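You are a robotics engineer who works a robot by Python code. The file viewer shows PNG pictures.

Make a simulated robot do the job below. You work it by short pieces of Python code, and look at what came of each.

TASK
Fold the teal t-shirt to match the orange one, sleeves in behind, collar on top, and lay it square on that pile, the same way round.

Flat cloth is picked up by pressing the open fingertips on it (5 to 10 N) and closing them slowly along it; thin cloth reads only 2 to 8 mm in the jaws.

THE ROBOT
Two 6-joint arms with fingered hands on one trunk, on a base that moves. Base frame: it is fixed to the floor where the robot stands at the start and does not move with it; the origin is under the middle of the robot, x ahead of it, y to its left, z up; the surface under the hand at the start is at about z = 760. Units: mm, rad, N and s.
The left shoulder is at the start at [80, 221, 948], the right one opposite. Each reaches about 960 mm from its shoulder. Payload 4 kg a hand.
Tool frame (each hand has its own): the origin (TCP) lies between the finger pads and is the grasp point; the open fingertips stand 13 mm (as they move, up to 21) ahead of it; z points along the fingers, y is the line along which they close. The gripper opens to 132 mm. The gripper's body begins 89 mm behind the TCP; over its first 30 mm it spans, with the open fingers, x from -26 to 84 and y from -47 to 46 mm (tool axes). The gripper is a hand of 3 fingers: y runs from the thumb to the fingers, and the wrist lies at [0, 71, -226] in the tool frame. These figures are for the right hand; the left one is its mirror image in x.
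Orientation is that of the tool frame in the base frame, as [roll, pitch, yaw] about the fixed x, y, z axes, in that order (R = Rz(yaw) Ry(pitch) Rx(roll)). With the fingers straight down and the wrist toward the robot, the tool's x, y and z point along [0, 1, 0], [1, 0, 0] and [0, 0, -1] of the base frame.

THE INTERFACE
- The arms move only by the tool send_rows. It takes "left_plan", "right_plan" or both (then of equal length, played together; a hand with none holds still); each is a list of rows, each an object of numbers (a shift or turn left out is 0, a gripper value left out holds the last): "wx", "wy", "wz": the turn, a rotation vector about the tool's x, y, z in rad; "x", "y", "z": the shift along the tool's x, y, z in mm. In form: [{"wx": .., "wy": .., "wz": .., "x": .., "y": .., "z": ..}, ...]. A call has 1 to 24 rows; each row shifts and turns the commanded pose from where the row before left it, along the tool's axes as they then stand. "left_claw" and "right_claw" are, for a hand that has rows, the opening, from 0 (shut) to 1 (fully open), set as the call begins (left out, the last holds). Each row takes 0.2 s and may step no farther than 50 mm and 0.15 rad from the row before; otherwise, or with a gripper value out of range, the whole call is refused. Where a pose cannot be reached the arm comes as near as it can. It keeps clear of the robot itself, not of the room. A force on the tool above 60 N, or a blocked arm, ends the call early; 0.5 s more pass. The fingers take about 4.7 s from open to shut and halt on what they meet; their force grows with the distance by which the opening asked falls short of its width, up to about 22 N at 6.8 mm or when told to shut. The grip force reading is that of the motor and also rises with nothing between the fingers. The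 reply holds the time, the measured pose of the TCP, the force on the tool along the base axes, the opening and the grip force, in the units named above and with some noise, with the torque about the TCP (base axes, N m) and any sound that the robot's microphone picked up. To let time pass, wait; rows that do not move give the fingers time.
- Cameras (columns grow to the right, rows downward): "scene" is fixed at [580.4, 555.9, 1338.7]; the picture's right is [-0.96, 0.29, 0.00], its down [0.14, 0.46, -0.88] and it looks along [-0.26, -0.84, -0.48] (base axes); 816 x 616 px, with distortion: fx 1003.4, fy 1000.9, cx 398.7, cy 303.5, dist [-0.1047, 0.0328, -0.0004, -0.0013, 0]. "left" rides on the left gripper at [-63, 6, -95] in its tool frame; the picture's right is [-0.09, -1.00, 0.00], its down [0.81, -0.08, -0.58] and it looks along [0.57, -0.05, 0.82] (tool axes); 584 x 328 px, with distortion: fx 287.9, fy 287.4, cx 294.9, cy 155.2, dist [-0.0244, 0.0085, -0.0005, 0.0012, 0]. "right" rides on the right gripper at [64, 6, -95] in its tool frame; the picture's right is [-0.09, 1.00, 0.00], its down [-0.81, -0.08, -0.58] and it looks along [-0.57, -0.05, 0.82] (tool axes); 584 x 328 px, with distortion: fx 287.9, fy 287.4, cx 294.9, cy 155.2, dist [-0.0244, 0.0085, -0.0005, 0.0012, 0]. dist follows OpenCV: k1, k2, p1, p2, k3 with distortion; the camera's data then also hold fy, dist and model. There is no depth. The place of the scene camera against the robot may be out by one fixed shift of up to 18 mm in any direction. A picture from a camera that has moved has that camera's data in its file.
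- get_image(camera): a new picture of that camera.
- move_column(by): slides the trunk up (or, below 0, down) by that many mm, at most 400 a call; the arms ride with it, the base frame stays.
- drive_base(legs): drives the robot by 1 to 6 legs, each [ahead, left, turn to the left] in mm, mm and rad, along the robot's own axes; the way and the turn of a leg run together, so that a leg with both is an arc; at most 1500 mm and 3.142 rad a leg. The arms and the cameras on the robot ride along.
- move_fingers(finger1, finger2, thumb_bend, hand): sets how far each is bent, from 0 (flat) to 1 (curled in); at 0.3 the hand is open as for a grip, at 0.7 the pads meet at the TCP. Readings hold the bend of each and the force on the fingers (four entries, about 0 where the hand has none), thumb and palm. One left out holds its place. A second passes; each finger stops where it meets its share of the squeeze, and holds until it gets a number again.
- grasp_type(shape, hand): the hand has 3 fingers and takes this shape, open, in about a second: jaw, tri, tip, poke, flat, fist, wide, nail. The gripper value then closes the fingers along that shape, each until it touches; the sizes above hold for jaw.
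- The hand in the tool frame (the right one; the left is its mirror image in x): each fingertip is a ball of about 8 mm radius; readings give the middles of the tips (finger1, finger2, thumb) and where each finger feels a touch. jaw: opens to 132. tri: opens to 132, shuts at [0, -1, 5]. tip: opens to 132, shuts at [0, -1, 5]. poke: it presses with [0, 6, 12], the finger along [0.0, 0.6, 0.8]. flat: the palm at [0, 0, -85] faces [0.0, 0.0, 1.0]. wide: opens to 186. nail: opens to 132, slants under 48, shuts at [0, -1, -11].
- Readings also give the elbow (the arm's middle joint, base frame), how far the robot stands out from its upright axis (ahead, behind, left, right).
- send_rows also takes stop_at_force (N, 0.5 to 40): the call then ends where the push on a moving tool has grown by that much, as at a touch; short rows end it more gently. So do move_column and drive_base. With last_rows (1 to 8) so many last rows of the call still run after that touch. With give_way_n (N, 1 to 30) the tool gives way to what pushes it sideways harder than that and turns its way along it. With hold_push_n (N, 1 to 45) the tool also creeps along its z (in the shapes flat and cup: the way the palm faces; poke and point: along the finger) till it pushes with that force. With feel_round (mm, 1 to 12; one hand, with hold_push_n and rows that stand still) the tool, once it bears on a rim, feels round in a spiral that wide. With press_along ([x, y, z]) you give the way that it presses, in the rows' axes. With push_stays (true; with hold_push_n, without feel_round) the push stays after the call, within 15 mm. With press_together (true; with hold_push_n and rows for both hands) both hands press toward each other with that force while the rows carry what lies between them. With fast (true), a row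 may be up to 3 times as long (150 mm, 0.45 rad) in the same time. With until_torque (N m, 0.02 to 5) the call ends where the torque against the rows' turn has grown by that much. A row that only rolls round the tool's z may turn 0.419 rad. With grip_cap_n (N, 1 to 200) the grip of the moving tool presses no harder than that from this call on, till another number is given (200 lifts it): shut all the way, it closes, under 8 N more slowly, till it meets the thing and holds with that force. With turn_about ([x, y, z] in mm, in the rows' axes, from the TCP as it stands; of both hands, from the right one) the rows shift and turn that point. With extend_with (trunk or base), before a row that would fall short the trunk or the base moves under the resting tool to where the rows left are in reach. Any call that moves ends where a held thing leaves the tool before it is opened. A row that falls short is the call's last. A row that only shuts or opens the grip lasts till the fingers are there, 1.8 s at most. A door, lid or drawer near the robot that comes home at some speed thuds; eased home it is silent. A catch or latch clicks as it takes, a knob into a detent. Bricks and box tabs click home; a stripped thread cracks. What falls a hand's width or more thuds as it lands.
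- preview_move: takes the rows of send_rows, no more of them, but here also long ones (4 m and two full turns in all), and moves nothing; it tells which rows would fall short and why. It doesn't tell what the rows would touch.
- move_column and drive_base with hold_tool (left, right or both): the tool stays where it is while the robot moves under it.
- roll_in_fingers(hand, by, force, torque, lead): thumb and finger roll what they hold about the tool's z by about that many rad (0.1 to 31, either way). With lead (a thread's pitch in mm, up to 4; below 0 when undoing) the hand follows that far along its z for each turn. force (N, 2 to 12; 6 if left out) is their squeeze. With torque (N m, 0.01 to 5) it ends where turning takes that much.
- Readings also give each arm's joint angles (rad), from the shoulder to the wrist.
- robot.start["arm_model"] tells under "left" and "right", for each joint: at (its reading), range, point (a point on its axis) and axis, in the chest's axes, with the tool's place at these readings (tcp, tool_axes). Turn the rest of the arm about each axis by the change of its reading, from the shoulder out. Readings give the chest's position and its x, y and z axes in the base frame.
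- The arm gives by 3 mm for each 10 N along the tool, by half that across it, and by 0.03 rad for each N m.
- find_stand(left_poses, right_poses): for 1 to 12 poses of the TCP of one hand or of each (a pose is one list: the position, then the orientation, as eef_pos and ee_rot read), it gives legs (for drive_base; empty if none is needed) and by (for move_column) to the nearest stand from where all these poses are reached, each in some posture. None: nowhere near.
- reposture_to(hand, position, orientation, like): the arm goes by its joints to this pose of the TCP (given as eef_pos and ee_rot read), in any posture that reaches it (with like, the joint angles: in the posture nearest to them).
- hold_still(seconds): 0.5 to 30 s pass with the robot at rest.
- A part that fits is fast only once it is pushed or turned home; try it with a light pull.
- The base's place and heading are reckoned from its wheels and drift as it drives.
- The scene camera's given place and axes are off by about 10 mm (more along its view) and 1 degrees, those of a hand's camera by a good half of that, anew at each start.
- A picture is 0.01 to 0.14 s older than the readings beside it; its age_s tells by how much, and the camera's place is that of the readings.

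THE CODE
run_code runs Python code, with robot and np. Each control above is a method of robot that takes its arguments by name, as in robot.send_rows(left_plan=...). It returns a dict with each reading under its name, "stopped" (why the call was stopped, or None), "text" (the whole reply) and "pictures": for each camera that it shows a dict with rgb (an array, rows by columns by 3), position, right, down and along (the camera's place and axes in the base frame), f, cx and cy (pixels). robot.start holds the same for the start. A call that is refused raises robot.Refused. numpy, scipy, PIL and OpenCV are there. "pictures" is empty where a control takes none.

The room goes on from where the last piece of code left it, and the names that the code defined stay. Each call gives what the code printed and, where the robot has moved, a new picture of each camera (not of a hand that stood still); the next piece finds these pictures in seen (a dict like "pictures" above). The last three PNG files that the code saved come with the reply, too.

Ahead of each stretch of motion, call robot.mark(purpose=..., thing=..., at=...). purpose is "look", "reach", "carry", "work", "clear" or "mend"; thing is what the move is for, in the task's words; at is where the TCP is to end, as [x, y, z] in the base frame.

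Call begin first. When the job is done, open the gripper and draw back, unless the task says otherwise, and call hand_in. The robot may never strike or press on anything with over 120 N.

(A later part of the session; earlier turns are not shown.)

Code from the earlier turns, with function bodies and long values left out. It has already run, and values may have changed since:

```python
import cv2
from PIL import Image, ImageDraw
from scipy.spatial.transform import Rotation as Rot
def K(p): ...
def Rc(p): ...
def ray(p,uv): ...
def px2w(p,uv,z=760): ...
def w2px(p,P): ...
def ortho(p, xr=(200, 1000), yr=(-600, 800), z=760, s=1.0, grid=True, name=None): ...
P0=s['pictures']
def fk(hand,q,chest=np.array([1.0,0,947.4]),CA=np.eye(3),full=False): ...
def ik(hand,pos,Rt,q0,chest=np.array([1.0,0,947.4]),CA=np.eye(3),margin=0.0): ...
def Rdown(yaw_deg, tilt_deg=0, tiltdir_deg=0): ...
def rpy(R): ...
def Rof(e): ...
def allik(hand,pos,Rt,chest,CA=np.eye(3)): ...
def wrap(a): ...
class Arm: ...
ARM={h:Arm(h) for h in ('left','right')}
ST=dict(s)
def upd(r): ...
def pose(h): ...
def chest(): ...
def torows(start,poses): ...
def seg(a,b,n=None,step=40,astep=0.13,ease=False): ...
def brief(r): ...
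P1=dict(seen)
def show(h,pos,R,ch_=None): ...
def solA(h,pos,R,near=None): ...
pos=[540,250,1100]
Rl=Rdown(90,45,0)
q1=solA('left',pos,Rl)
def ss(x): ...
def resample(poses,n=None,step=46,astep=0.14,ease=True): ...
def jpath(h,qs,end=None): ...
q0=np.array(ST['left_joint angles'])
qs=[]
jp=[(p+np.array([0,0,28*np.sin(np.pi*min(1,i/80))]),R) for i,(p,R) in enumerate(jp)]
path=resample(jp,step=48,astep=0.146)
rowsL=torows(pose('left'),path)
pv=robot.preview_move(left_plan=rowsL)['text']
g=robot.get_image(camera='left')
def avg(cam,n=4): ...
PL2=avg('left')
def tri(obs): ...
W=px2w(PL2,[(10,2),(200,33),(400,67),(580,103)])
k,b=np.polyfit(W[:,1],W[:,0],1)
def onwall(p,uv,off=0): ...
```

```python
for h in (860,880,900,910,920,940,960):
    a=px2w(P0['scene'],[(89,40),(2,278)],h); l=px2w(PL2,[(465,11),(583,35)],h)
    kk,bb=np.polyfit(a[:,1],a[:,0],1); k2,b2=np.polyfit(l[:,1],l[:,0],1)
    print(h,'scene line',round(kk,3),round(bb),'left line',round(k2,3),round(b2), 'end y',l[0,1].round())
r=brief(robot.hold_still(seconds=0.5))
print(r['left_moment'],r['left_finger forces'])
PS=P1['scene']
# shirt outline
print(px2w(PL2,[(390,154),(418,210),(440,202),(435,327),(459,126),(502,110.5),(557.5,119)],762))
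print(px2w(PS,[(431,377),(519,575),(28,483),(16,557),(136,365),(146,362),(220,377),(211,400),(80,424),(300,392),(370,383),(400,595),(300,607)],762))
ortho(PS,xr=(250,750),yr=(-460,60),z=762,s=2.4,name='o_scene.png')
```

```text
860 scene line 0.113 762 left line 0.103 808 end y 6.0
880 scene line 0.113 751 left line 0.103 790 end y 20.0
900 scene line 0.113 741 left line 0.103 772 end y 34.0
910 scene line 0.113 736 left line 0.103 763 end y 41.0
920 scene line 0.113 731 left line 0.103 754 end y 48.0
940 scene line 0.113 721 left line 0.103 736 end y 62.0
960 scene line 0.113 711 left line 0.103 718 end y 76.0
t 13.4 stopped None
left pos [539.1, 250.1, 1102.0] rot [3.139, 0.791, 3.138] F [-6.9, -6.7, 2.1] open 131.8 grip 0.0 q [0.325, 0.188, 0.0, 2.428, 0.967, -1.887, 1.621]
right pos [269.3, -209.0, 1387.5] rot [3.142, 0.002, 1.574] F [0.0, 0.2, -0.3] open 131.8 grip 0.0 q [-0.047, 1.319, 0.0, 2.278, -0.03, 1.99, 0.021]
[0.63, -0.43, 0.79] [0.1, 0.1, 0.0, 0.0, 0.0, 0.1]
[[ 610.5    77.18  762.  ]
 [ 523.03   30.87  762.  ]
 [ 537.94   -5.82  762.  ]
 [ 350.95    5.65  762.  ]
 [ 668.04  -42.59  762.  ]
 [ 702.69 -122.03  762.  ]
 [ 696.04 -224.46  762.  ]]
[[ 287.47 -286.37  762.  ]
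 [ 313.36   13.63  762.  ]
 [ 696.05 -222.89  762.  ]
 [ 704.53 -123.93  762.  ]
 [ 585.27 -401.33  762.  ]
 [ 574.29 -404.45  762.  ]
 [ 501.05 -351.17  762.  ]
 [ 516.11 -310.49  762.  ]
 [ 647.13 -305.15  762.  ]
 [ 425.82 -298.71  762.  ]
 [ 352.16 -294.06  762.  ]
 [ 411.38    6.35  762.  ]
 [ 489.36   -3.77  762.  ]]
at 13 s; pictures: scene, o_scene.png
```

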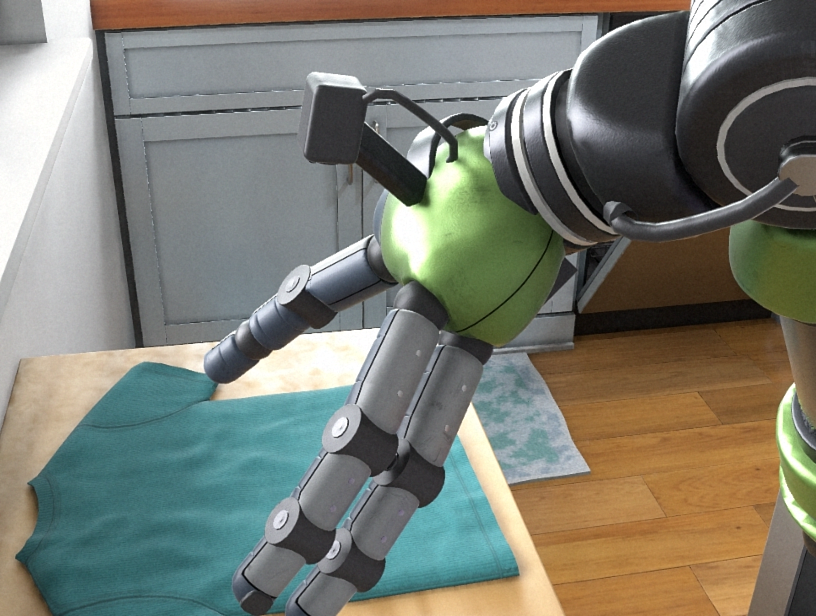

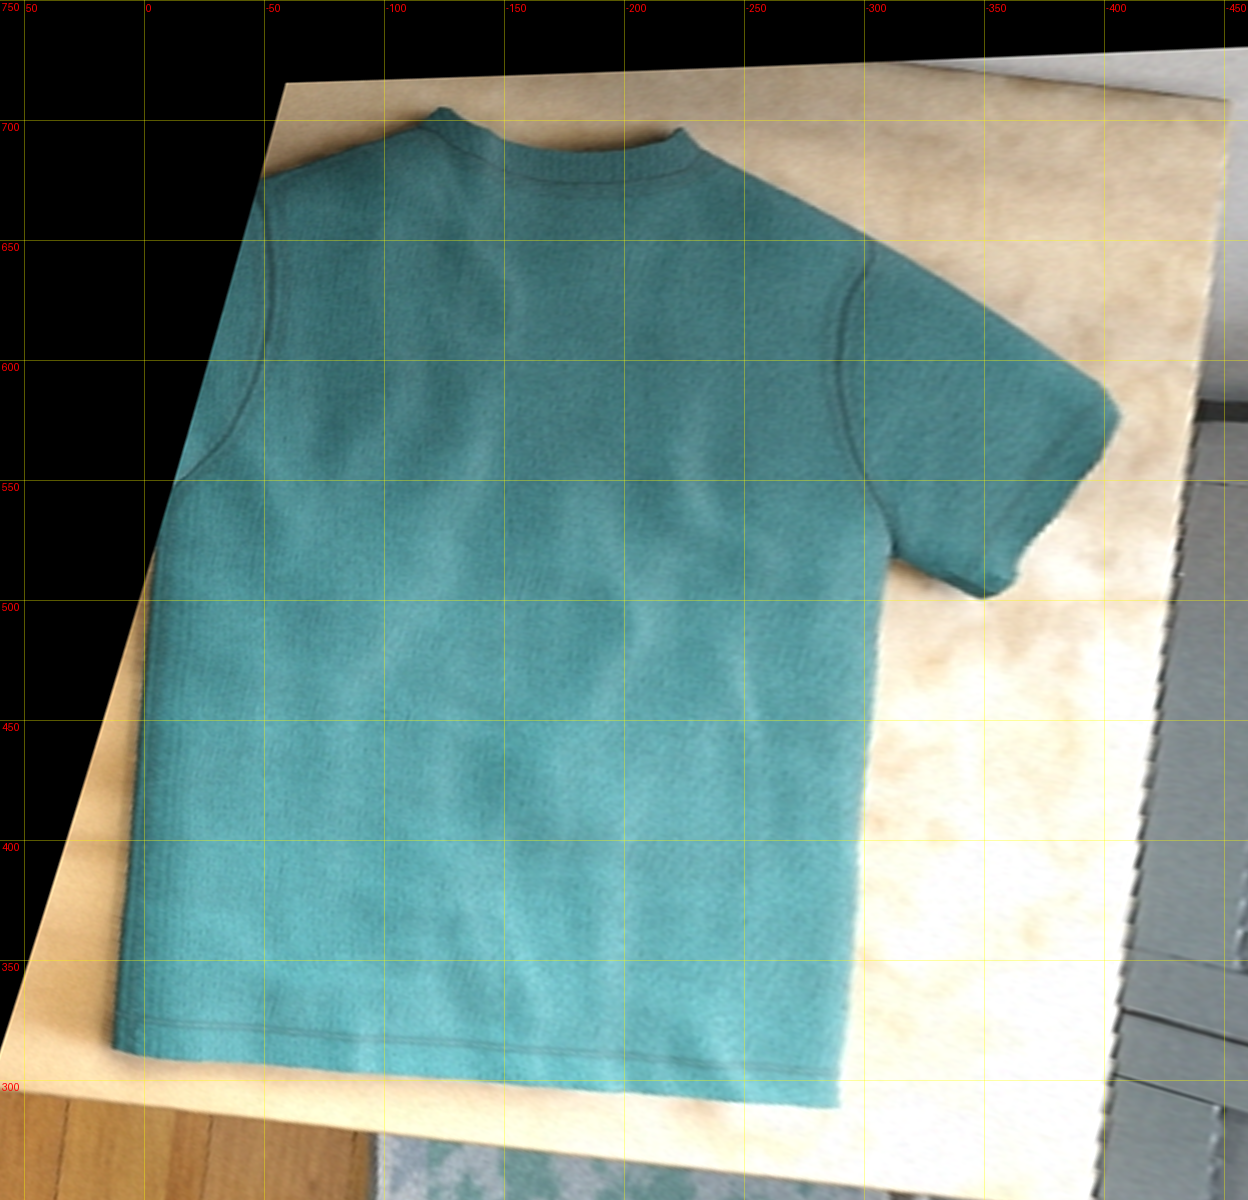

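```python
TH=np.radians(-5.2)
O=np.array([300.,-138.,0]); eu=np.array([np.cos(TH),np.sin(TH),0]); ev=np.array([-np.sin(TH),np.cos(TH),0]); ez=np.array([0,0,1.])
def UV(u,v,z): return O+u*eu+v*ev+z*ez
def toUV(P): P=np.atleast_2d(P)-O; return np.c_[P@eu,P@ev]
print(toUV(px2w(PS,[(431,377),(519,575),(28,483),(16,557),(136,365),(146,362),(220,377),(211,400),(80,424)],762)))
print(toUV(px2w(PL2,[(390,154),(418,210),(440,202),(435,327),(459,126),(502,110.5),(557.5,119)],762)))
def segdist(a,b,c,d):
    t=np.linspace(0,1,15)[:,None]; A=a+(b-a)*t; B=c+(d-c)*t
    return np.linalg.norm(A[:,None]-B[None],axis=2).min()
def caps(h,p,R,c,q=None,op=40):
    if q is None:
        so=[q for q in ARM[h].ik(p,R,c,lim=False) if abs(q[0])<1.87 and q[5]<0]
        if not so: return None,None
        q=so[0]
    _,_,pts=fk(h,q,c,np.eye(3),True); sx=1 if h=='right' else -1; T=lambda v:p+R@np.array(v,float)
    C={'up':(pts[1],pts[3],55),'elb':(pts[3],pts[4],62),'fore':(pts[4],pts[5],45),'wr':(pts[5],pts[6],52),'ball':(T([0,0,-135]),T([0,0,-128]),48),
       'cam':(T([sx*66,6,-100]),T([sx*68,6,-115]),22),'f':(T([0,35+op/4,-60]),T([0,8+op/2,0]),22),'th':(T([0,-35-op/4,-60]),T([0,-8-op/2,0]),13)}
    return C,q
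def clear2(PLp,PRp,c=None,ql=None,qr=None):
    if c is None: c=chest()[0]
    A,qa=caps('left',np.array(PLp[0],float),PLp[1],c,ql); B,qb=caps('right',np.array(PRp[0],float),PRp[1],c,qr)
    if A is None or B is None: return ('unreach',A is None,B is None)
    best=min((segdist(a[0],a[1],b[0],b[1])-a[2]-b[2],ka,kb) for ka,a in A.items() for kb,b in B.items())
    def wl(C):
        m=1e9
        for kx,(a,b,r) in C.items():
            for P in (a,b):
                m=min(m,758+0.091*P[1]-P[0]-r)
                dx=max(0,715+0.1*P[1]-P[0]); dz=max(0,885-P[2],P[2]-965); dy=max(0,P[1]-80)
                m=min(m,np.sqrt(dx*dx+dz*dz+dy*dy)-r)
        return round(m)
    return 'gap %d %s/%s mL %.2f mR %.2f wall %d %d'%(best[0],best[1],best[2],ARM['left'].margin(qa),ARM['right'].margin(qb),wl(A),wl(B))
YL=90-5.2; YR=270-5.2
def RollX(R,deg): return Rot.from_rotvec(eu*np.radians(deg)).as_matrix()@R   # + : fingertips swing toward +v
def PitchF(R,deg): return Rot.from_rotvec(-ev*np.radians(deg)).as_matrix()@R # + : fingertips swing toward +u
for by in (-120,-170,-220):
    c=np.array([1,by,1346.]); print('base y',by)
    for f in np.linspace(0,1,6):
        a=np.pi*f
        pl_=UV(25,-76-48*np.cos(a),775+40*np.sin(a)); pr_=UV(285,-85-120*np.cos(a),775+105*np.sin(a))
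        print('  ',clear2((pl_,RollX(Rdown(YL),-35*f)),(pr_,RollX(Rdown(YR),-35*f)),c))
```

```text
[[   0.97 -148.89]
 [  -0.44  152.21]
 [ 402.11  -48.64]
 [ 401.59   50.68]
 [ 307.97 -236.39]
 [ 297.31 -240.49]
 [ 219.54 -194.08]
 [ 230.86 -152.19]
 [ 360.85 -135.  ]]
[[289.72 242.44]
 [206.8  188.39]
 [224.98 153.2 ]
 [ 37.72 147.68]
 [357.88 128.37]
 [399.59  52.41]
 [402.24 -50.21]]
base y -120
   gap 31 ball/elb mL 0.66 mR 0.28 wall 285 23
   gap 31 ball/elb mL 0.69 mR 0.17 wall 285 23
   gap 30 ball/elb mL 0.61 mR 0.14 wall 285 26
   gap 31 ball/elb mL 0.58 mR 0.20 wall 286 27
   gap 37 ball/elb mL 0.64 mR 0.34 wall 286 25
   gap 54 ball/elb mL 0.66 mR 0.56 wall 287 27
base y -170
   gap 53 ball/elb mL 0.69 mR 0.33 wall 285 23
   gap 54 ball/elb mL 0.60 mR 0.22 wall 285 23
   gap 52 ball/elb mL 0.53 mR 0.19 wall 285 26
   gap 51 ball/elb mL 0.53 mR 0.25 wall 286 27
   gap 58 ball/elb mL 0.54 mR 0.40 wall 286 25
   gap 82 ball/elb mL 0.48 mR 0.63 wall 287 27
base y -220
   gap 76 ball/elb mL 0.61 mR 0.40 wall 285 23
   gap 77 ball/elb mL 0.53 mR 0.28 wall 285 23
   gap 74 ball/elb mL 0.48 mR 0.24 wall 285 26
   gap 71 ball/elb mL 0.46 mR 0.30 wall 286 27
   gap 80 ball/elb mL 0.36 mR 0.48 wall 286 25
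   ('unreach', False, True)
at 13 s; pictures: none, as the robot has not moved
```

```python
robot.mark(purpose='reach',thing='teal t-shirt (stand in front of it)',at=[539,80,1102])
r=brief(robot.drive_base(legs=[[0,-170,0]]))
print(r['robot x, y, heading'],r['chest position'],r['chest axes'],r['left_moment'])
PL3=avg('left'); PS3=avg('scene')
ortho(PL3,xr=(280,800),yr=(-430,350),z=762,s=1.8,name='o_left.png')
```

```text
t 15.7 stopped None
left pos [539.0, 79.6, 1101.8] rot [-3.139, 0.787, -3.14] F [-7.0, -7.1, 1.6] open 131.8 grip 0.1 q [0.323, 0.192, 0.0, 2.424, 0.969, -1.887, 1.627]
right pos [269.3, -379.0, 1387.6] rot [3.142, 0.002, 1.576] F [-0.1, 0.0, 1.0] open 131.8 grip 0.1 q [-0.047, 1.319, 0.0, 2.278, -0.03, 1.99, 0.021]
[-3.1, -171.6, 0.003] [3.2, -170.1, 1346.4] [[1.0, 0.0013, -0.0025], [-0.0013, 1.0, -0.0009], [0.0025, 0.0009, 1.0]] [0.66, -0.51, 0.82]
at 16 s; pictures: scene, right, left, o_left.png
```

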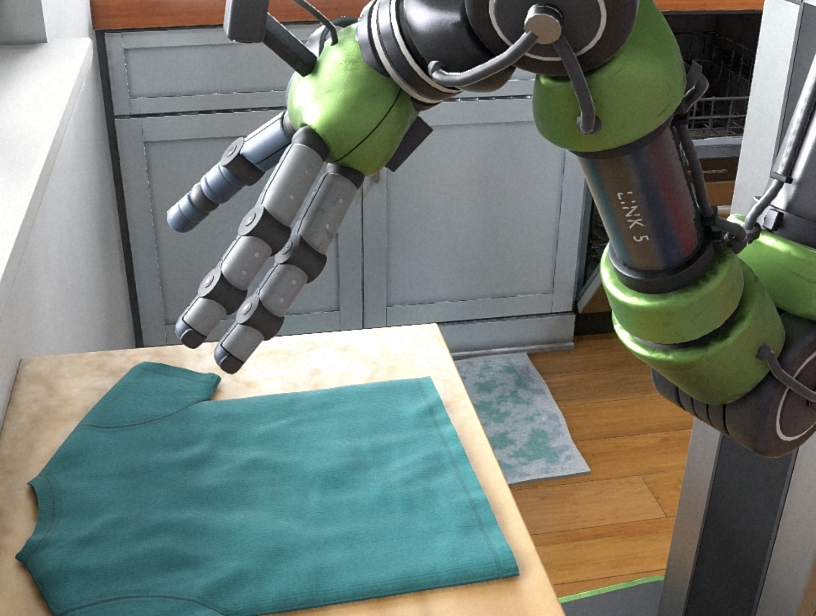

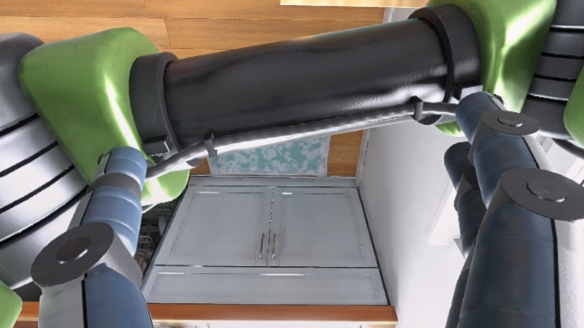

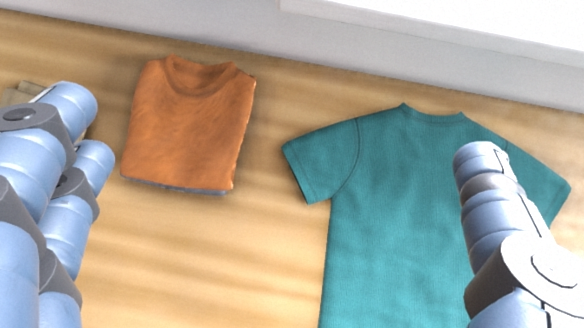

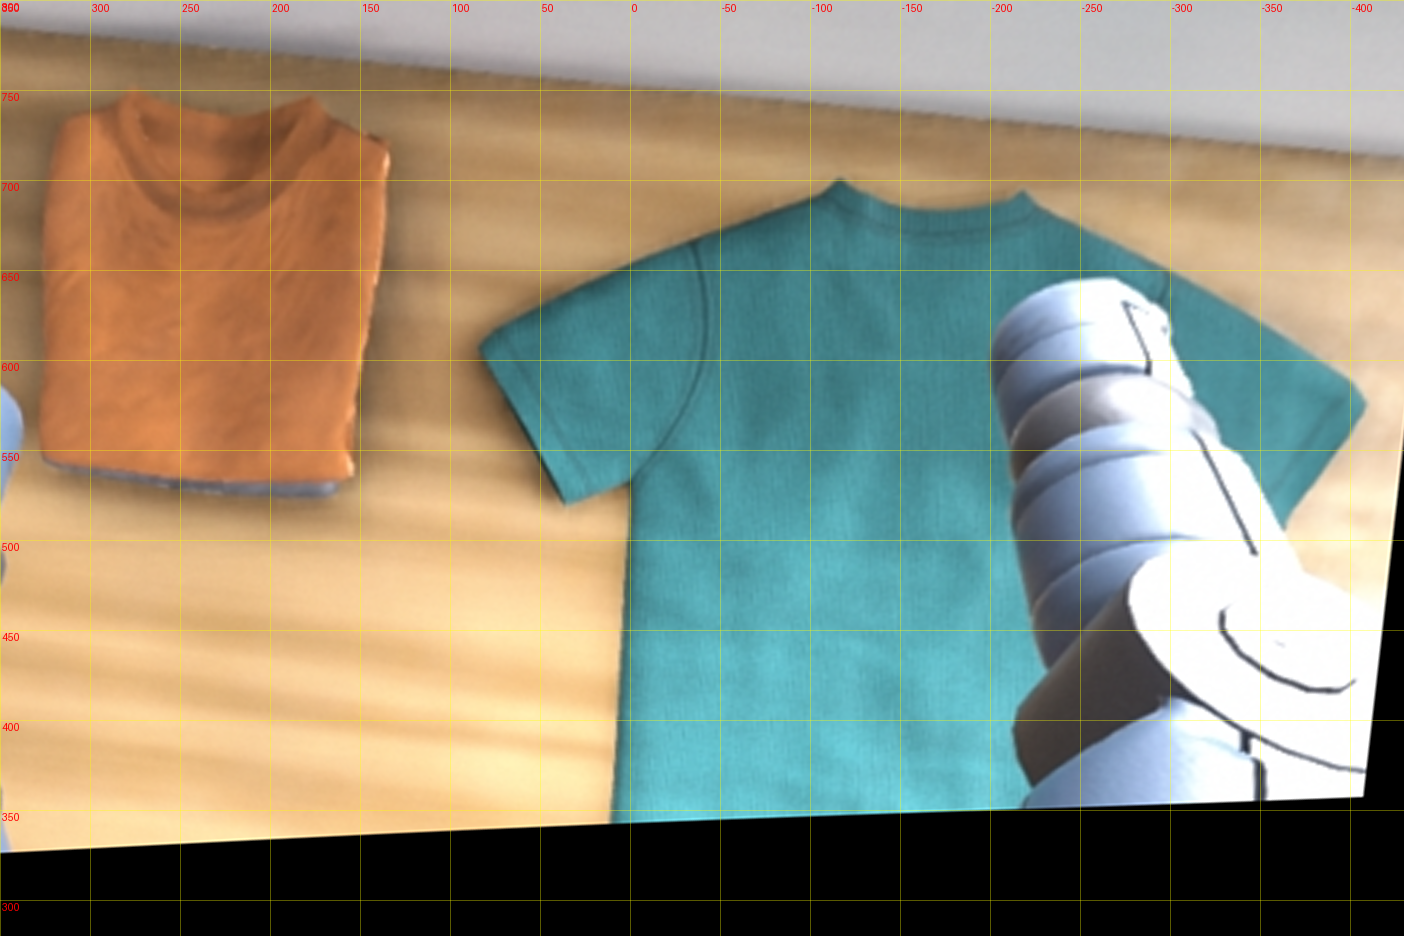

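```python
def match_h(pa,pb,xr,yr,hs):
    out=[]
    for h in hs:
        A=np.array(ortho(pa,xr,yr,h,1,False)).astype(float); B=np.array(ortho(pb,xr,yr,h,1,False)).astype(float)
        A=A[...,0]-A[...,2]*0.5-A[...,1]*0.5; B=B[...,0]-B[...,2]*0.5-B[...,1]*0.5
        A=A-cv2.GaussianBlur(A,(0,0),8); B=B-cv2.GaussianBlur(B,(0,0),8)
        out.append((h,round(float(np.corrcoef(A.ravel(),B.ravel())[0,1]),2)))
    return out
for nm,a,b_ in [('teal colL',(502,110.5),(403.5,102.5)),('teal colR',(557.5,119),(462,111.5)),('teal cuff',(390,154),(282,147)),('or colL',(283,63.5),(169,54.5)),('or colR',(343,70.5),(231,62)),('or shR',(367.5,89),(256,80)),('or nearR',(351.5,196),(233,189.5)),('or nearL',(243,181),(121.5,174)),('sill',(452,26),(281,13))]:
    print(nm,tri([(PL2,a),(PL3,b_)]))
Image.fromarray(PL3['rgb'][0:220,90:440]).resize((1400,880),Image.LANCZOS).save('l3.png')
# right arm: unfold
ch,CA=chest()
Rr0=Rdown(YR); Rl0=Rdown(YL)
preR=UV(272,-196,850); preL=UV(22,-127,850)
qR0=np.array(ST['right_joint angles']); qR1=solA('right',preR,Rr0); print(qR1)
qL0=np.array(ST['left_joint angles']); qL1=solA('left',preL,Rl0); print(qL1)
from scipy.interpolate import PchipInterpolator
kn=np.array([qR0,[0,0.55,0,2.3,0,1.05,0],[0,-0.15,0,2.35,0,-0.1,0],[0.05,-0.25,0,2.3,0.08,-0.9,0.45],[0.1,-0.05,0,2.05,0.3,-1.55,1.2],qR1])
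f=PchipInterpolator([0,0.25,0.52,0.68,0.85,1],kn)
qsR=[f(t) for t in np.linspace(0,1,151)]
pathR=resample(jpath('right',qsR,(preR,Rr0)),step=49,astep=0.147)
print(len(pathR))
for p,R in pathR: print(p.round(),R[:,2],(p+R@[64,6,-100]).round())
```

```text
teal colL (array([ 696.62, -111.72,  773.94]), [array([-0.2,  0.6]), array([ 0.1, -0.6])])
teal colR (array([ 691.34, -214.45,  771.06]), [array([-0.2,  0.6]), array([ 0.1, -0.6])])
teal cuff (array([606.13,  82.38, 774.9 ]), [array([-0.1,  1. ]), array([ 0., -1.])])
or colL (array([727.09, 261.73, 806.59]), [array([-0. ,  1.2]), array([-0.1, -1.2])])
or colR (array([724.7 , 169.18, 805.6 ]), [array([-0.1,  1.3]), array([-0. , -1.4])])
or shR (array([699.98, 129.39, 802.7 ]), [array([-0.1,  0.9]), array([ 0. , -0.9])])
or nearR (array([534.72, 147.6 , 795.92]), [array([-0. ,  1.2]), array([ 0.1, -1.3])])
or nearL (array([545.32, 306.03, 795.73]), [array([-0.1,  1.5]), array([ 0.2, -1.5])])
sill (array([700.55,  94.79, 964.17]), [array([-0.8,  2.8]), array([ 0.1, -2.9])])
[ 0.08  0.26  0.    1.67  0.73 -1.83  1.81]
[-0.81 -0.07  0.    2.06  0.51 -1.5   2.38]
46
[ 262. -380. 1384.] [-0.07 -0.   -1.  ] [ 275. -315. 1483.]
[ 248. -382. 1380.] [-0.22 -0.01 -0.98] [ 275. -317. 1476.]
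[ 235. -383. 1379.] [-0.35 -0.01 -0.94] [ 276. -318. 1469.]
[ 224. -385. 1381.] [-0.48 -0.01 -0.87] [ 277. -320. 1465.]
[ 214. -386. 1385.] [-0.61 -0.01 -0.8 ] [ 279. -321. 1461.]
[ 207. -387. 1393.] [-0.71 -0.01 -0.7 ] [ 282. -322. 1458.]
[ 202. -388. 1402.] [-0.81 -0.01 -0.59] [ 286. -323. 1456.]
[ 201. -389. 1413.] [-0.88 -0.01 -0.47] [ 292. -324. 1454.]
[ 202. -390. 1424.] [-0.94 -0.   -0.34] [ 298. -325. 1452.]
[ 208. -390. 1436.] [-0.98 -0.   -0.2 ] [ 307. -326. 1449.]
[ 216. -391. 1447.] [-1.   -0.   -0.05] [ 316. -326. 1446.]
[ 228. -391. 1457.] [-1.   -0.    0.09] [ 327. -327. 1442.]
[ 243. -391. 1466.] [-0.97 -0.    0.23] [ 339. -327. 1437.]
[ 261. -391. 1472.] [-0.93 -0.    0.37] [ 351. -327. 1429.]
[ 281. -391. 1474.] [-0.86 -0.    0.5 ] [ 364. -327. 1418.]
[ 302. -391. 1473.] [-0.78 -0.    0.62] [ 377. -327. 1406.]
[ 325. -391. 1469.] [-0.69  0.    0.73] [ 389. -327. 1392.]
[ 349. -391. 1461.] [-0.57  0.    0.82] [ 401. -327. 1376.]
[ 374. -391. 1450.] [-0.45  0.    0.89] [ 413. -327. 1358.]
[ 398. -390. 1435.] [-0.32  0.    0.95] [ 424. -327. 1338.]
[ 423. -390. 1417.] [-0.18  0.    0.98] [ 434. -327. 1317.]
[ 446. -390. 1396.] [-0.03  0.    1.  ] [ 444. -327. 1295.]
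[ 470. -390. 1372.] [0.11 0.   0.99] [ 452. -327. 1273.]
[ 492. -390. 1346.] [0.25 0.   0.97] [ 461. -327. 1250.]
[ 514. -391. 1318.] [ 0.39 -0.    0.92] [ 469. -327. 1228.]
[ 534. -395. 1288.] [ 0.52 -0.02  0.86] [ 476. -329. 1207.]
[ 550. -402. 1256.] [ 0.63 -0.06  0.78] [ 482. -333. 1188.]
[ 562. -411. 1223.] [ 0.72 -0.1   0.69] [ 486. -338. 1169.]
[ 571. -420. 1190.] [ 0.8  -0.15  0.58] [ 489. -343. 1151.]
[ 577. -428. 1156.] [ 0.86 -0.2   0.47] [ 492. -349. 1133.]
[ 580. -437. 1122.] [ 0.9  -0.25  0.35] [ 494. -355. 1116.]
[ 580. -444. 1088.] [ 0.93 -0.3   0.22] [ 496. -360. 1099.]
[ 578. -450. 1055.] [ 0.94 -0.34  0.09] [ 499. -366. 1083.]
[ 577. -456. 1024.] [ 0.93 -0.37 -0.04] [ 504. -372. 1068.]
[ 574. -460.  995.] [ 0.9  -0.4  -0.17] [ 511. -379. 1053.]
[ 572. -464.  968.] [ 0.86 -0.43 -0.29] [ 518. -385. 1039.]
[ 568. -465.  942.] [ 0.8  -0.44 -0.41] [ 526. -391. 1026.]
[ 564. -464.  919.] [ 0.73 -0.44 -0.52] [ 535. -397. 1013.]
[ 559. -461.  899.] [ 0.65 -0.43 -0.63] [ 543. -401. 1000.]
[ 555. -454.  880.] [ 0.56 -0.4  -0.72] [ 552. -403.  987.]
[ 551. -444.  864.] [ 0.46 -0.36 -0.81] [ 561. -402.  975.]
[ 548. -429.  852.] [ 0.36 -0.3  -0.88] [ 571. -399.  965.]
[ 547. -412.  845.] [ 0.26 -0.23 -0.94] [ 583. -394.  957.]
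[ 548. -392.  842.] [ 0.16 -0.14 -0.98] [ 595. -386.  951.]
[ 551. -370.  846.] [ 0.05 -0.05 -1.  ] [ 609. -376.  949.]
[ 553. -358.  850.] [ 0.  0. -1.] [ 616. -370.  950.]
at 16 s; pictures: l3.png
```

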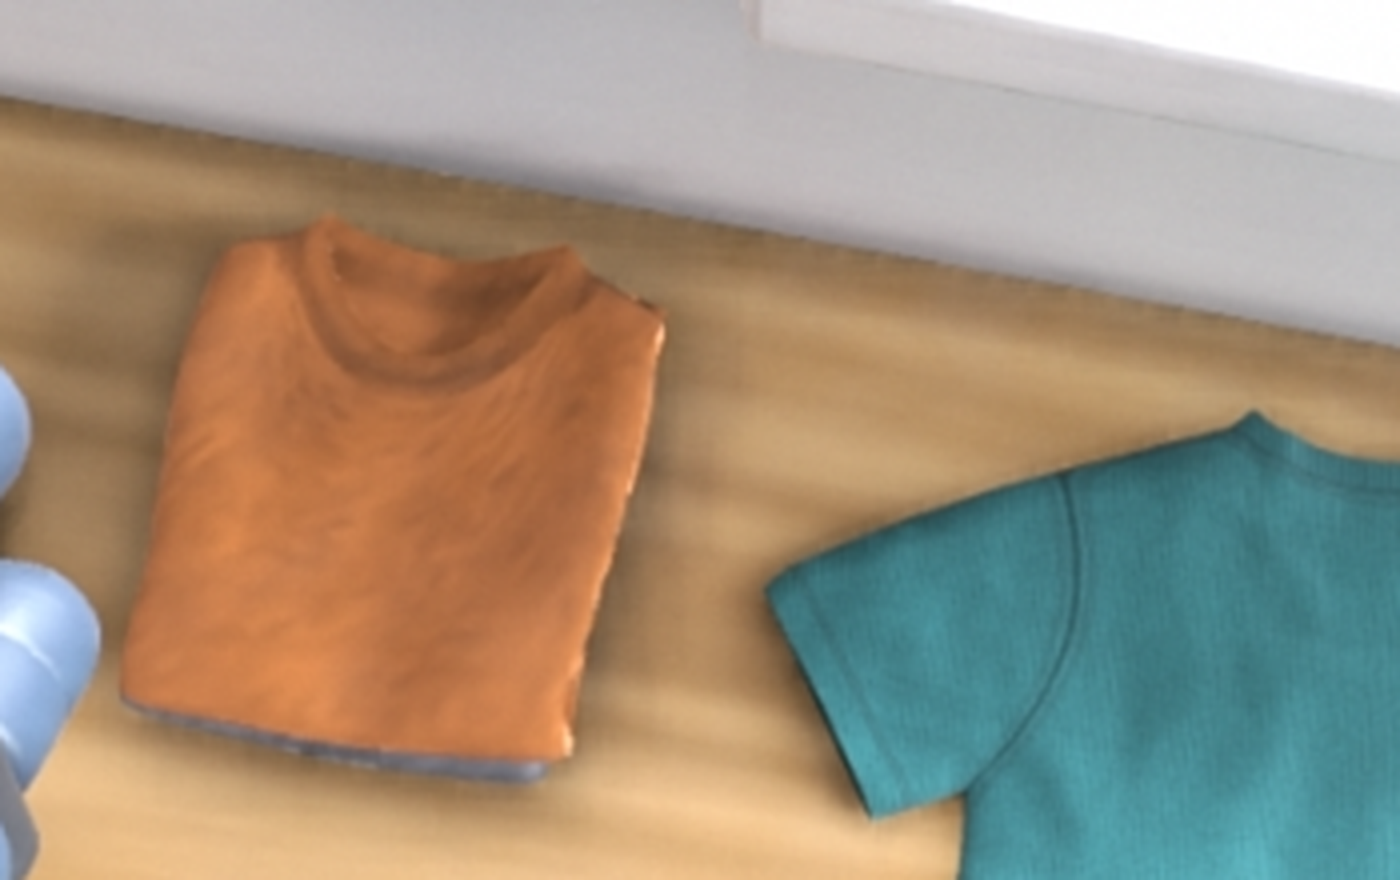

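```python
def clear2(PLp,PRp,c=None,ql=None,qr=None,num=False):
    if c is None: c=chest()[0]
    A,qa=caps('left',np.array(PLp[0],float),PLp[1],c,ql); B,qb=caps('right',np.array(PRp[0],float),PRp[1],c,qr)
    if A is None or B is None: return ('unreach',A is None,B is None)
    best=min((segdist(a[0],a[1],b[0],b[1])-a[2]-b[2],ka,kb) for ka,a in A.items() for kb,b in B.items())
    def wl(C):
        m=1e9
        for kx,(a,b,r) in C.items():
            for P in (a,(a+b)/2,b):
                m=min(m,755+0.091*P[1]-P[0]-r)
                dx=max(0,700+0.105*P[1]-P[0]); dz=max(0,935-P[2],P[2]-985); dy=max(0,P[1]-100)
                m=min(m,np.sqrt(dx*dx+dz*dz+dy*dy)-r)
        return round(m)
    if num: return best[0],ARM['left'].margin(qa),ARM['right'].margin(qb),wl(A),wl(B)
    return 'gap %d %s/%s mL %.2f mR %.2f wall %d %d'%(best[0],best[1],best[2],ARM['left'].margin(qa),ARM['right'].margin(qb),wl(A),wl(B))
preR=UV(270,-194,825); preL=UV(22,-124,825)
qR1=solA('right',preR,Rr0); qL1=solA('left',preL,Rl0)
kn=np.array([qR0,[0,0.55,0,2.3,0,1.05,0],[0,-0.15,0,2.35,0,-0.1,0],[0.03,-0.27,0,2.32,0.08,-0.9,0.45],[0.06,-0.05,0,2.08,0.35,-1.58,1.25],qR1])
f=PchipInterpolator([0,0.25,0.52,0.68,0.85,1],kn)
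qsR=[f(t) for t in np.linspace(0,1,151)]
pathR=resample(jpath('right',qsR,(preR,Rr0)),n=46)
pathL=resample(jpath('left',[qL0+(qL1-qL0)*t for t in np.linspace(0,1,60)],(preL,Rl0)),n=24)
for a,b_ in zip(pathL,pathR[22:]): print(a[0].round(),b_[0].round(),clear2(a,b_))
rr=torows(pose('right'),pathR); print(max(np.linalg.norm([r['wx'],r['wy'],r['wz']]) for r in rr),max(np.linalg.norm([r['x'],r['y'],r['z']]) for r in rr))
print(robot.preview_move(right_plan=rr[:22])['text'])
```

```text
[ 540.   70. 1096.] [ 471. -390. 1372.] gap 329 ball/cam mL 0.13 mR -0.26 wall 181 198
[ 541.   50. 1084.] [ 493. -390. 1345.] gap 311 ball/cam mL 0.15 mR 0.22 wall 171 185
[ 541.   31. 1072.] [ 514. -391. 1317.] gap 293 th/cam mL 0.17 mR 0.22 wall 163 166
[ 540.   11. 1060.] [ 533. -394. 1286.] gap 273 th/cam mL 0.19 mR 0.22 wall 157 149
[ 537.   -8. 1048.] [ 548. -400. 1254.] gap 255 th/cam mL 0.21 mR 0.22 wall 153 136
[ 533.  -27. 1036.] [ 559. -407. 1221.] gap 239 th/cam mL 0.23 mR 0.22 wall 151 127
[ 528.  -46. 1024.] [ 567. -415. 1187.] gap 223 th/cam mL 0.25 mR 0.23 wall 151 121
[ 522.  -64. 1011.] [ 572. -422. 1154.] gap 208 th/cam mL 0.27 mR 0.23 wall 152 118
[515. -82. 999.] [ 574. -429. 1120.] gap 193 th/cam mL 0.29 mR 0.24 wall 156 119
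[ 507. -100.  987.] [ 573. -434. 1088.] gap 179 th/cam mL 0.31 mR 0.25 wall 162 94
[ 498. -117.  975.] [ 572. -439. 1057.] gap 166 th/cam mL 0.33 mR 0.26 wall 170 78
[ 488. -134.  963.] [ 570. -442. 1028.] gap 155 th/cam mL 0.35 mR 0.27 wall 172 70
[ 476. -150.  951.] [ 568. -443. 1000.] gap 145 th/cam mL 0.37 mR 0.29 wall 171 71
[ 464. -165.  939.] [ 566. -443.  975.] gap 129 th/ball mL 0.39 mR 0.32 wall 172 65
[ 451. -179.  927.] [ 563. -442.  951.] gap 113 th/ball mL 0.40 mR 0.35 wall 175 67
[ 437. -193.  915.] [ 559. -439.  929.] gap 99 th/ball mL 0.42 mR 0.39 wall 181 70
[ 422. -206.  903.] [ 555. -434.  909.] gap 91 th/ball mL 0.44 mR 0.43 wall 188 75
[ 407. -217.  891.] [ 552. -427.  892.] gap 88 th/ball mL 0.46 mR 0.44 wall 198 83
[ 391. -228.  879.] [ 550. -418.  875.] gap 92 th/ball mL 0.47 mR 0.38 wall 209 80
[ 374. -238.  867.] [ 547. -407.  860.] gap 86 cam/ball mL 0.49 mR 0.33 wall 221 69
[ 356. -247.  855.] [ 546. -394.  845.] gap 73 ball/elb mL 0.51 mR 0.29 wall 234 57
[ 338. -254.  843.] [ 546. -380.  834.] gap 52 ball/elb mL 0.53 mR 0.25 wall 249 45
[ 320. -261.  831.] [ 548. -364.  827.] gap 40 ball/elb mL 0.55 mR 0.23 wall 264 30
[ 311. -263.  825.] [ 551. -356.  825.] gap 36 ball/elb mL 0.56 mR 0.23 wall 271 21
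0.14473464020536475 36.170991755876436
right hand would fall short: row 3, 4, 5, 6, 7, 8, 9, 10, 11, 12, 13, 14, 15, 16, 17, 18, 19, 20, 21, 22 (row 3: the arm would meet the robot's body; short by 3.0 mm and 0.035 rad; another posture of the arm reaches the last pose; with extend_with the robot looks for a place from which the rows are in reach)
right fingertips at the last pose, as now bent (base frame): [[372.0, -380.0, 1399.0], [372.0, -404.0, 1399.0], [521.0, -392.0, 1403.0]]
at 16 s; pictures: scene
```

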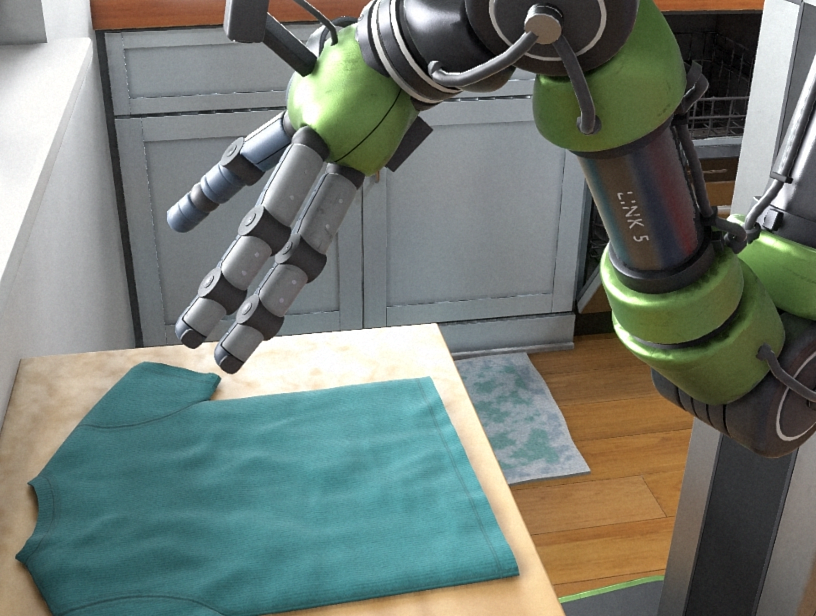

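```python
kn=np.array([qR0,[0,0.75,0,2.08,0,1.35,0],[0,-0.12,0,2.28,0,-0.1,0],[0.03,-0.27,0,2.3,0.08,-0.9,0.45],[0.06,-0.05,0,2.08,0.35,-1.58,1.25],qR1])
f=PchipInterpolator([0,0.2,0.52,0.68,0.85,1],kn)
qsR=[f(t) for t in np.linspace(0,1,151)]
pathR=resample(jpath('right',qsR,(preR,Rr0)),n=46)
for i,(p,R) in enumerate(pathR[:27]):
    so=[q for q in ARM['right'].ik(p,R,*chest(),lim=False) if abs(q[0])<1.8 and abs(q[4])<1.6]
    print(i+1,p.round(),(p+R@[0,-75,5]).round(),so[0] if so else None)
rr=torows(pose('right'),pathR); print(max(np.linalg.norm([r['wx'],r['wy'],r['wz']]) for r in rr),max(np.linalg.norm([r['x'],r['y'],r['z']]) for r in rr))
print(robot.preview_move(right_plan=rr[:22])['text'])
```

```text
1 [ 266. -380. 1387.] [ 191. -380. 1388.] [-0.04  1.29  0.    2.26 -0.03  1.97  0.02]
2 [ 260. -381. 1389.] [ 186. -382. 1400.] [-0.04  1.23  0.    2.23 -0.02  1.91  0.02]
3 [ 256. -383. 1392.] [ 184. -383. 1414.] [-0.03  1.17  0.    2.2  -0.02  1.85  0.01]
4 [ 253. -385. 1397.] [ 185. -385. 1429.] [-0.02  1.12  0.    2.17 -0.02  1.79  0.01]
5 [ 251. -386. 1403.] [ 188. -386. 1444.] [-0.02  1.06  0.    2.15 -0.01  1.73  0.01]
6 [ 251. -387. 1410.] [ 196. -387. 1460.] [-0.01  1.    0.    2.12 -0.01  1.66  0.01]
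7 [ 254. -389. 1418.] [ 206. -389. 1476.] [-0.01  0.94  0.    2.11 -0.    1.59  0.  ]
8 [ 258. -390. 1426.] [ 219. -389. 1490.] [-0.    0.88  0.    2.09 -0.    1.52  0.  ]
9 [ 264. -390. 1435.] [ 234. -390. 1504.] [-0.    0.82  0.    2.08 -0.    1.45  0.  ]
10 [ 272. -391. 1443.] [ 253. -391. 1515.] [ 0.    0.76  0.    2.08 -0.    1.37  0.  ]
11 [ 281. -391. 1450.] [ 273. -391. 1524.] [ 0.    0.7   0.    2.08 -0.    1.29  0.  ]
12 [ 292. -391. 1455.] [ 295. -391. 1530.] [ 0.    0.64  0.    2.08 -0.    1.2   0.  ]
13 [ 305. -391. 1459.] [ 318. -390. 1533.] [ 0.    0.57  0.    2.09 -0.    1.11  0.  ]
14 [ 320. -391. 1461.] [ 344. -390. 1533.] [ 0.    0.5   0.    2.11 -0.    1.02  0.  ]
15 [ 336. -391. 1461.] [ 370. -390. 1529.] [ 0.    0.43  0.    2.12 -0.    0.93  0.  ]
16 [ 354. -391. 1459.] [ 397. -390. 1521.] [ 0.    0.37  0.    2.14 -0.    0.83  0.  ]
17 [ 373. -391. 1454.] [ 425. -390. 1509.] [ 0.    0.3   0.    2.16 -0.    0.74  0.  ]
18 [ 393. -390. 1446.] [ 452. -390. 1493.] [ 0.    0.24  0.    2.18 -0.    0.64  0.  ]
19 [ 414. -390. 1435.] [ 479. -390. 1473.] [ 0.    0.17  0.    2.2  -0.    0.54  0.  ]
20 [ 434. -390. 1421.] [ 504. -390. 1449.] [ 0.    0.11  0.    2.21 -0.    0.43  0.  ]
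21 [ 455. -390. 1404.] [ 528. -390. 1422.] [ 0.    0.06  0.    2.23 -0.    0.33  0.  ]
22 [ 476. -390. 1384.] [ 551. -390. 1391.] [ 0.    0.    0.    2.25 -0.    0.22  0.  ]
23 [ 496. -390. 1361.] [ 571. -390. 1357.] [ 0.   -0.05  0.    2.26 -0.01  0.11  0.01]
24 [ 516. -390. 1334.] [ 589. -390. 1319.] [ 0.   -0.09  0.    2.27  0.14 -0.   -0.14]
25 [ 534. -391. 1305.] [ 605. -390. 1280.] [ 0.   -0.12  0.    2.28  0.   -0.12 -0.  ]
26 [ 550. -393. 1274.] [ 617. -392. 1238.] [ 0.   -0.16  0.    2.28  0.01 -0.24  0.02]
27 [ 563. -399. 1241.] [ 624. -395. 1197.] [ 0.01 -0.18  0.    2.29  0.01 -0.35  0.06]
0.14496788929342969 35.622012687023016
every row is in reach
right fingertips at the last pose, as now bent (base frame): [[400.0, -380.0, 1388.0], [400.0, -404.0, 1388.0], [549.0, -392.0, 1390.0]]
at 16 s; pictures: scene
```

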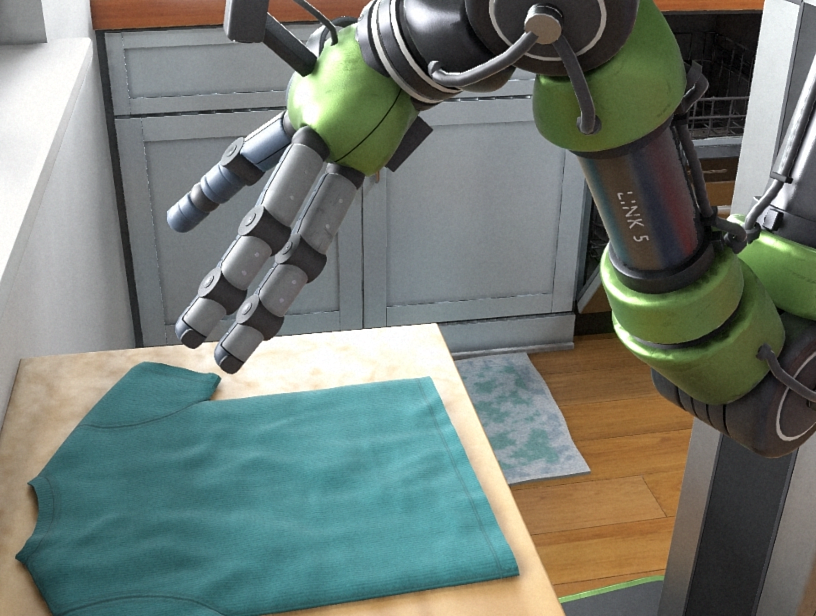

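```python
CMD={'left':(np.array(pos,float)+[0,-170,0],Rl)}
fl=lambda a:[float(v) for v in a]
robot.mark(purpose='reach',thing='teal t-shirt, right sleeve and hem corner',at=fl(preR))
r=brief(robot.send_rows(right_plan=rr[:22],right_claw=0.28))
print(r['right_fingertips'])
if r['stopped'] is None:
    rR=torows(pose('right'),pathR[22:]); rL=torows(pose('left'),pathL)
    print(max(np.linalg.norm([x['wx'],x['wy'],x['wz']]) for x in rR))
    if max(np.linalg.norm([x['wx'],x['wy'],x['wz']]) for x in rR)>0.15: rR=rr[22:]
    pv=robot.preview_move(left_plan=rL,right_plan=rR)['text']; print(pv)
    if 'fall short' not in pv:
        r=brief(robot.send_rows(left_plan=rL,right_plan=rR,left_claw=0.28))
        print(r['left_fingertips'],r['right_fingertips'],r['left_moment'],r['right_moment'])
        print(preL,preR)
```

```text
t 20.7 stopped None
left pos [539.1, 78.9, 1101.8] rot [-3.139, 0.785, -3.14] F [-7.7, -6.7, 1.7] open 131.8 grip 0.0 q [0.323, 0.192, 0.0, 2.423, 0.967, -1.885, 1.627]
right pos [476.1, -391.7, 1383.9] rot [-0.024, 0.0, 1.571] F [-0.3, -0.9, 0.1] open 36.3 grip 0.0 q [0.002, 0.003, 0.0, 2.248, 0.005, 0.218, -0.005]
["right joints allow a turn about the tool's z of: [0.0, 0.0]"]
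[[11.6, 25.7, 6.2], [-12.1, 26.1, 6.0], [-0.3, -27.4, 3.6]]
0.1449678892450302
every row is in reach
left fingertips at the last pose, as now bent (base frame): [[330.0, -191.0, 820.0], [306.0, -188.0, 820.0], [304.0, -338.0, 820.0]]
right fingertips at the last pose, as now bent (base frame): [[560.0, -383.0, 820.0], [536.0, -380.0, 820.0], [552.0, -328.0, 822.0]]
t 26.9 stopped None
left pos [310.7, -264.0, 824.7] rot [-3.14, 0.004, 3.053] F [-7.5, -5.9, 1.0] open 36.6 grip 0.1 q [-0.801, -0.093, 0.0, 2.012, 0.513, -1.433, 2.337]
right pos [549.9, -355.8, 825.2] rot [3.138, 0.005, -0.087] F [0.6, -0.2, 0.6] open 36.3 grip 0.1 q [0.073, 0.239, 0.0, 1.621, 0.714, -1.784, 1.773]
["left joints allow a turn about the tool's z of: [0.873, -0.524]", "right joints allow a turn about the tool's z of: [1.222, -0.349]"]
[[-10.9, 27.0, 6.2], [11.4, 26.8, 5.5], [0.7, -27.6, 3.8]] [[11.6, 25.7, 6.2], [-12.1, 26.1, 6.0], [-0.3, -27.4, 3.6]] [0.77, -1.1, 0.01] [-0.01, 0.09, 0.02]
[ 310.67 -263.48  825.  ] [ 551.31 -355.67  825.  ]
at 27 s; pictures: scene, right, left
```

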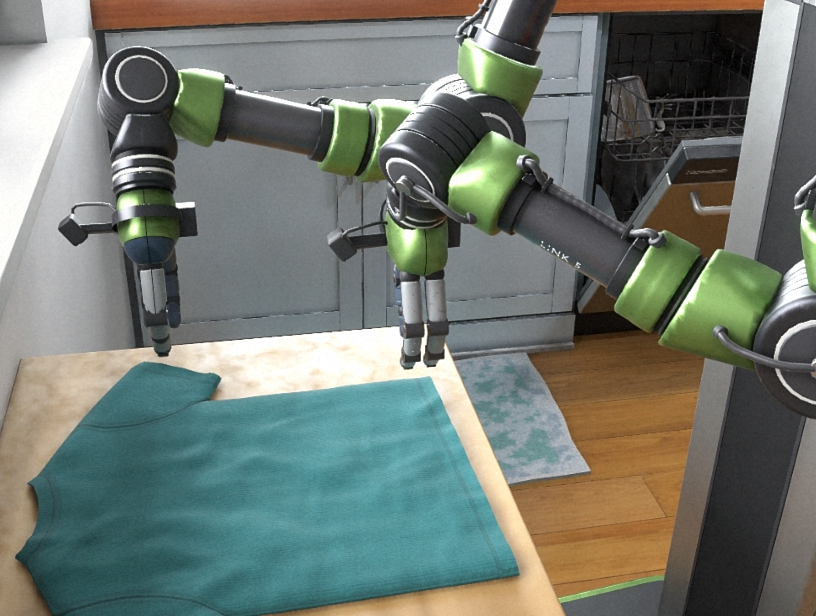

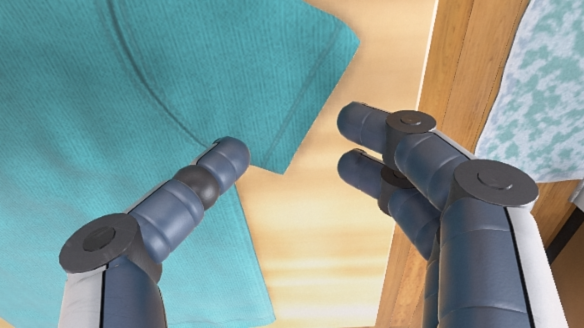

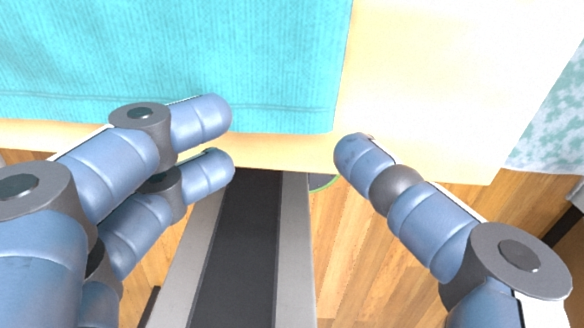

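```python
PL4=avg('left'); PR4=avg('right'); PS4=avg('scene')
def overlay(p,xr,yr,z,s,marks,name):
    I=ortho(p,xr,yr,z,s); d=ImageDraw.Draw(I)
    for m in marks:
        c=(yr[1]-m[1])*s; r_=(xr[1]-m[0])*s; d.ellipse([c-8*s,r_-8*s,c+8*s,r_+8*s],outline=(255,0,0))
    if name: I.save(name)
    return I
def tips(h):
    p,R=pose(h); return [p+R@np.array(t) for t in ST[h+'_fingertips']]
A=overlay(PL4,(240,400),(-360,-180),762,4,tips('left'),None); B=overlay(PR4,(460,640),(-450,-270),762,4,tips('right'),None)
I=Image.new('RGB',(1450,720)); I.paste(A,(0,0)); I.paste(B,(730,0)); I.save('pre.png')
print('hem corner L cam',toUV(px2w(PL4,[(332,133),(353,2),(235,132)],762)))
print('R cam',toUV(px2w(PR4,[(360,41),(283,175),(275,319),(300,1),(347,26)],762)))
print(tri([(PL4,(332,133)),(PR4,(275,319))]))
print(tri([(PL4,(490,184)),(PS4,(436,323))]))
print('scene tips',w2px(PS4,tips('left')),w2px(PS4,tips('right')))
Image.fromarray(PS4['rgb'][280:420,100:480]).resize((1520,560),Image.LANCZOS).save('sc.png')
```

```text
hem corner L cam [[  -5.92 -150.9 ]
 [  68.29 -148.69]
 [ -10.91  -89.86]]
R cam [[ 290.51 -231.39]
 [ 203.69 -180.89]
 [  -7.71 -147.52]
 [ 312.08 -201.43]
 [ 298.53 -224.47]]
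(array([ 282.54, -286.27,  764.36]), [array([-1.7, -1. ]), array([1. , 0.5])])
(array([ 238.91, -406.16,  757.65]), [array([-2. , -4.8]), array([ 1.7, -2.7])])
scene tips [[412.31 360.1 ]
 [434.42 356.99]
 [411.78 329.34]] [[155.6  324.25]
 [178.45 321.49]
 [167.33 346.76]]
at 27 s; pictures: pre.png, sc.png
```

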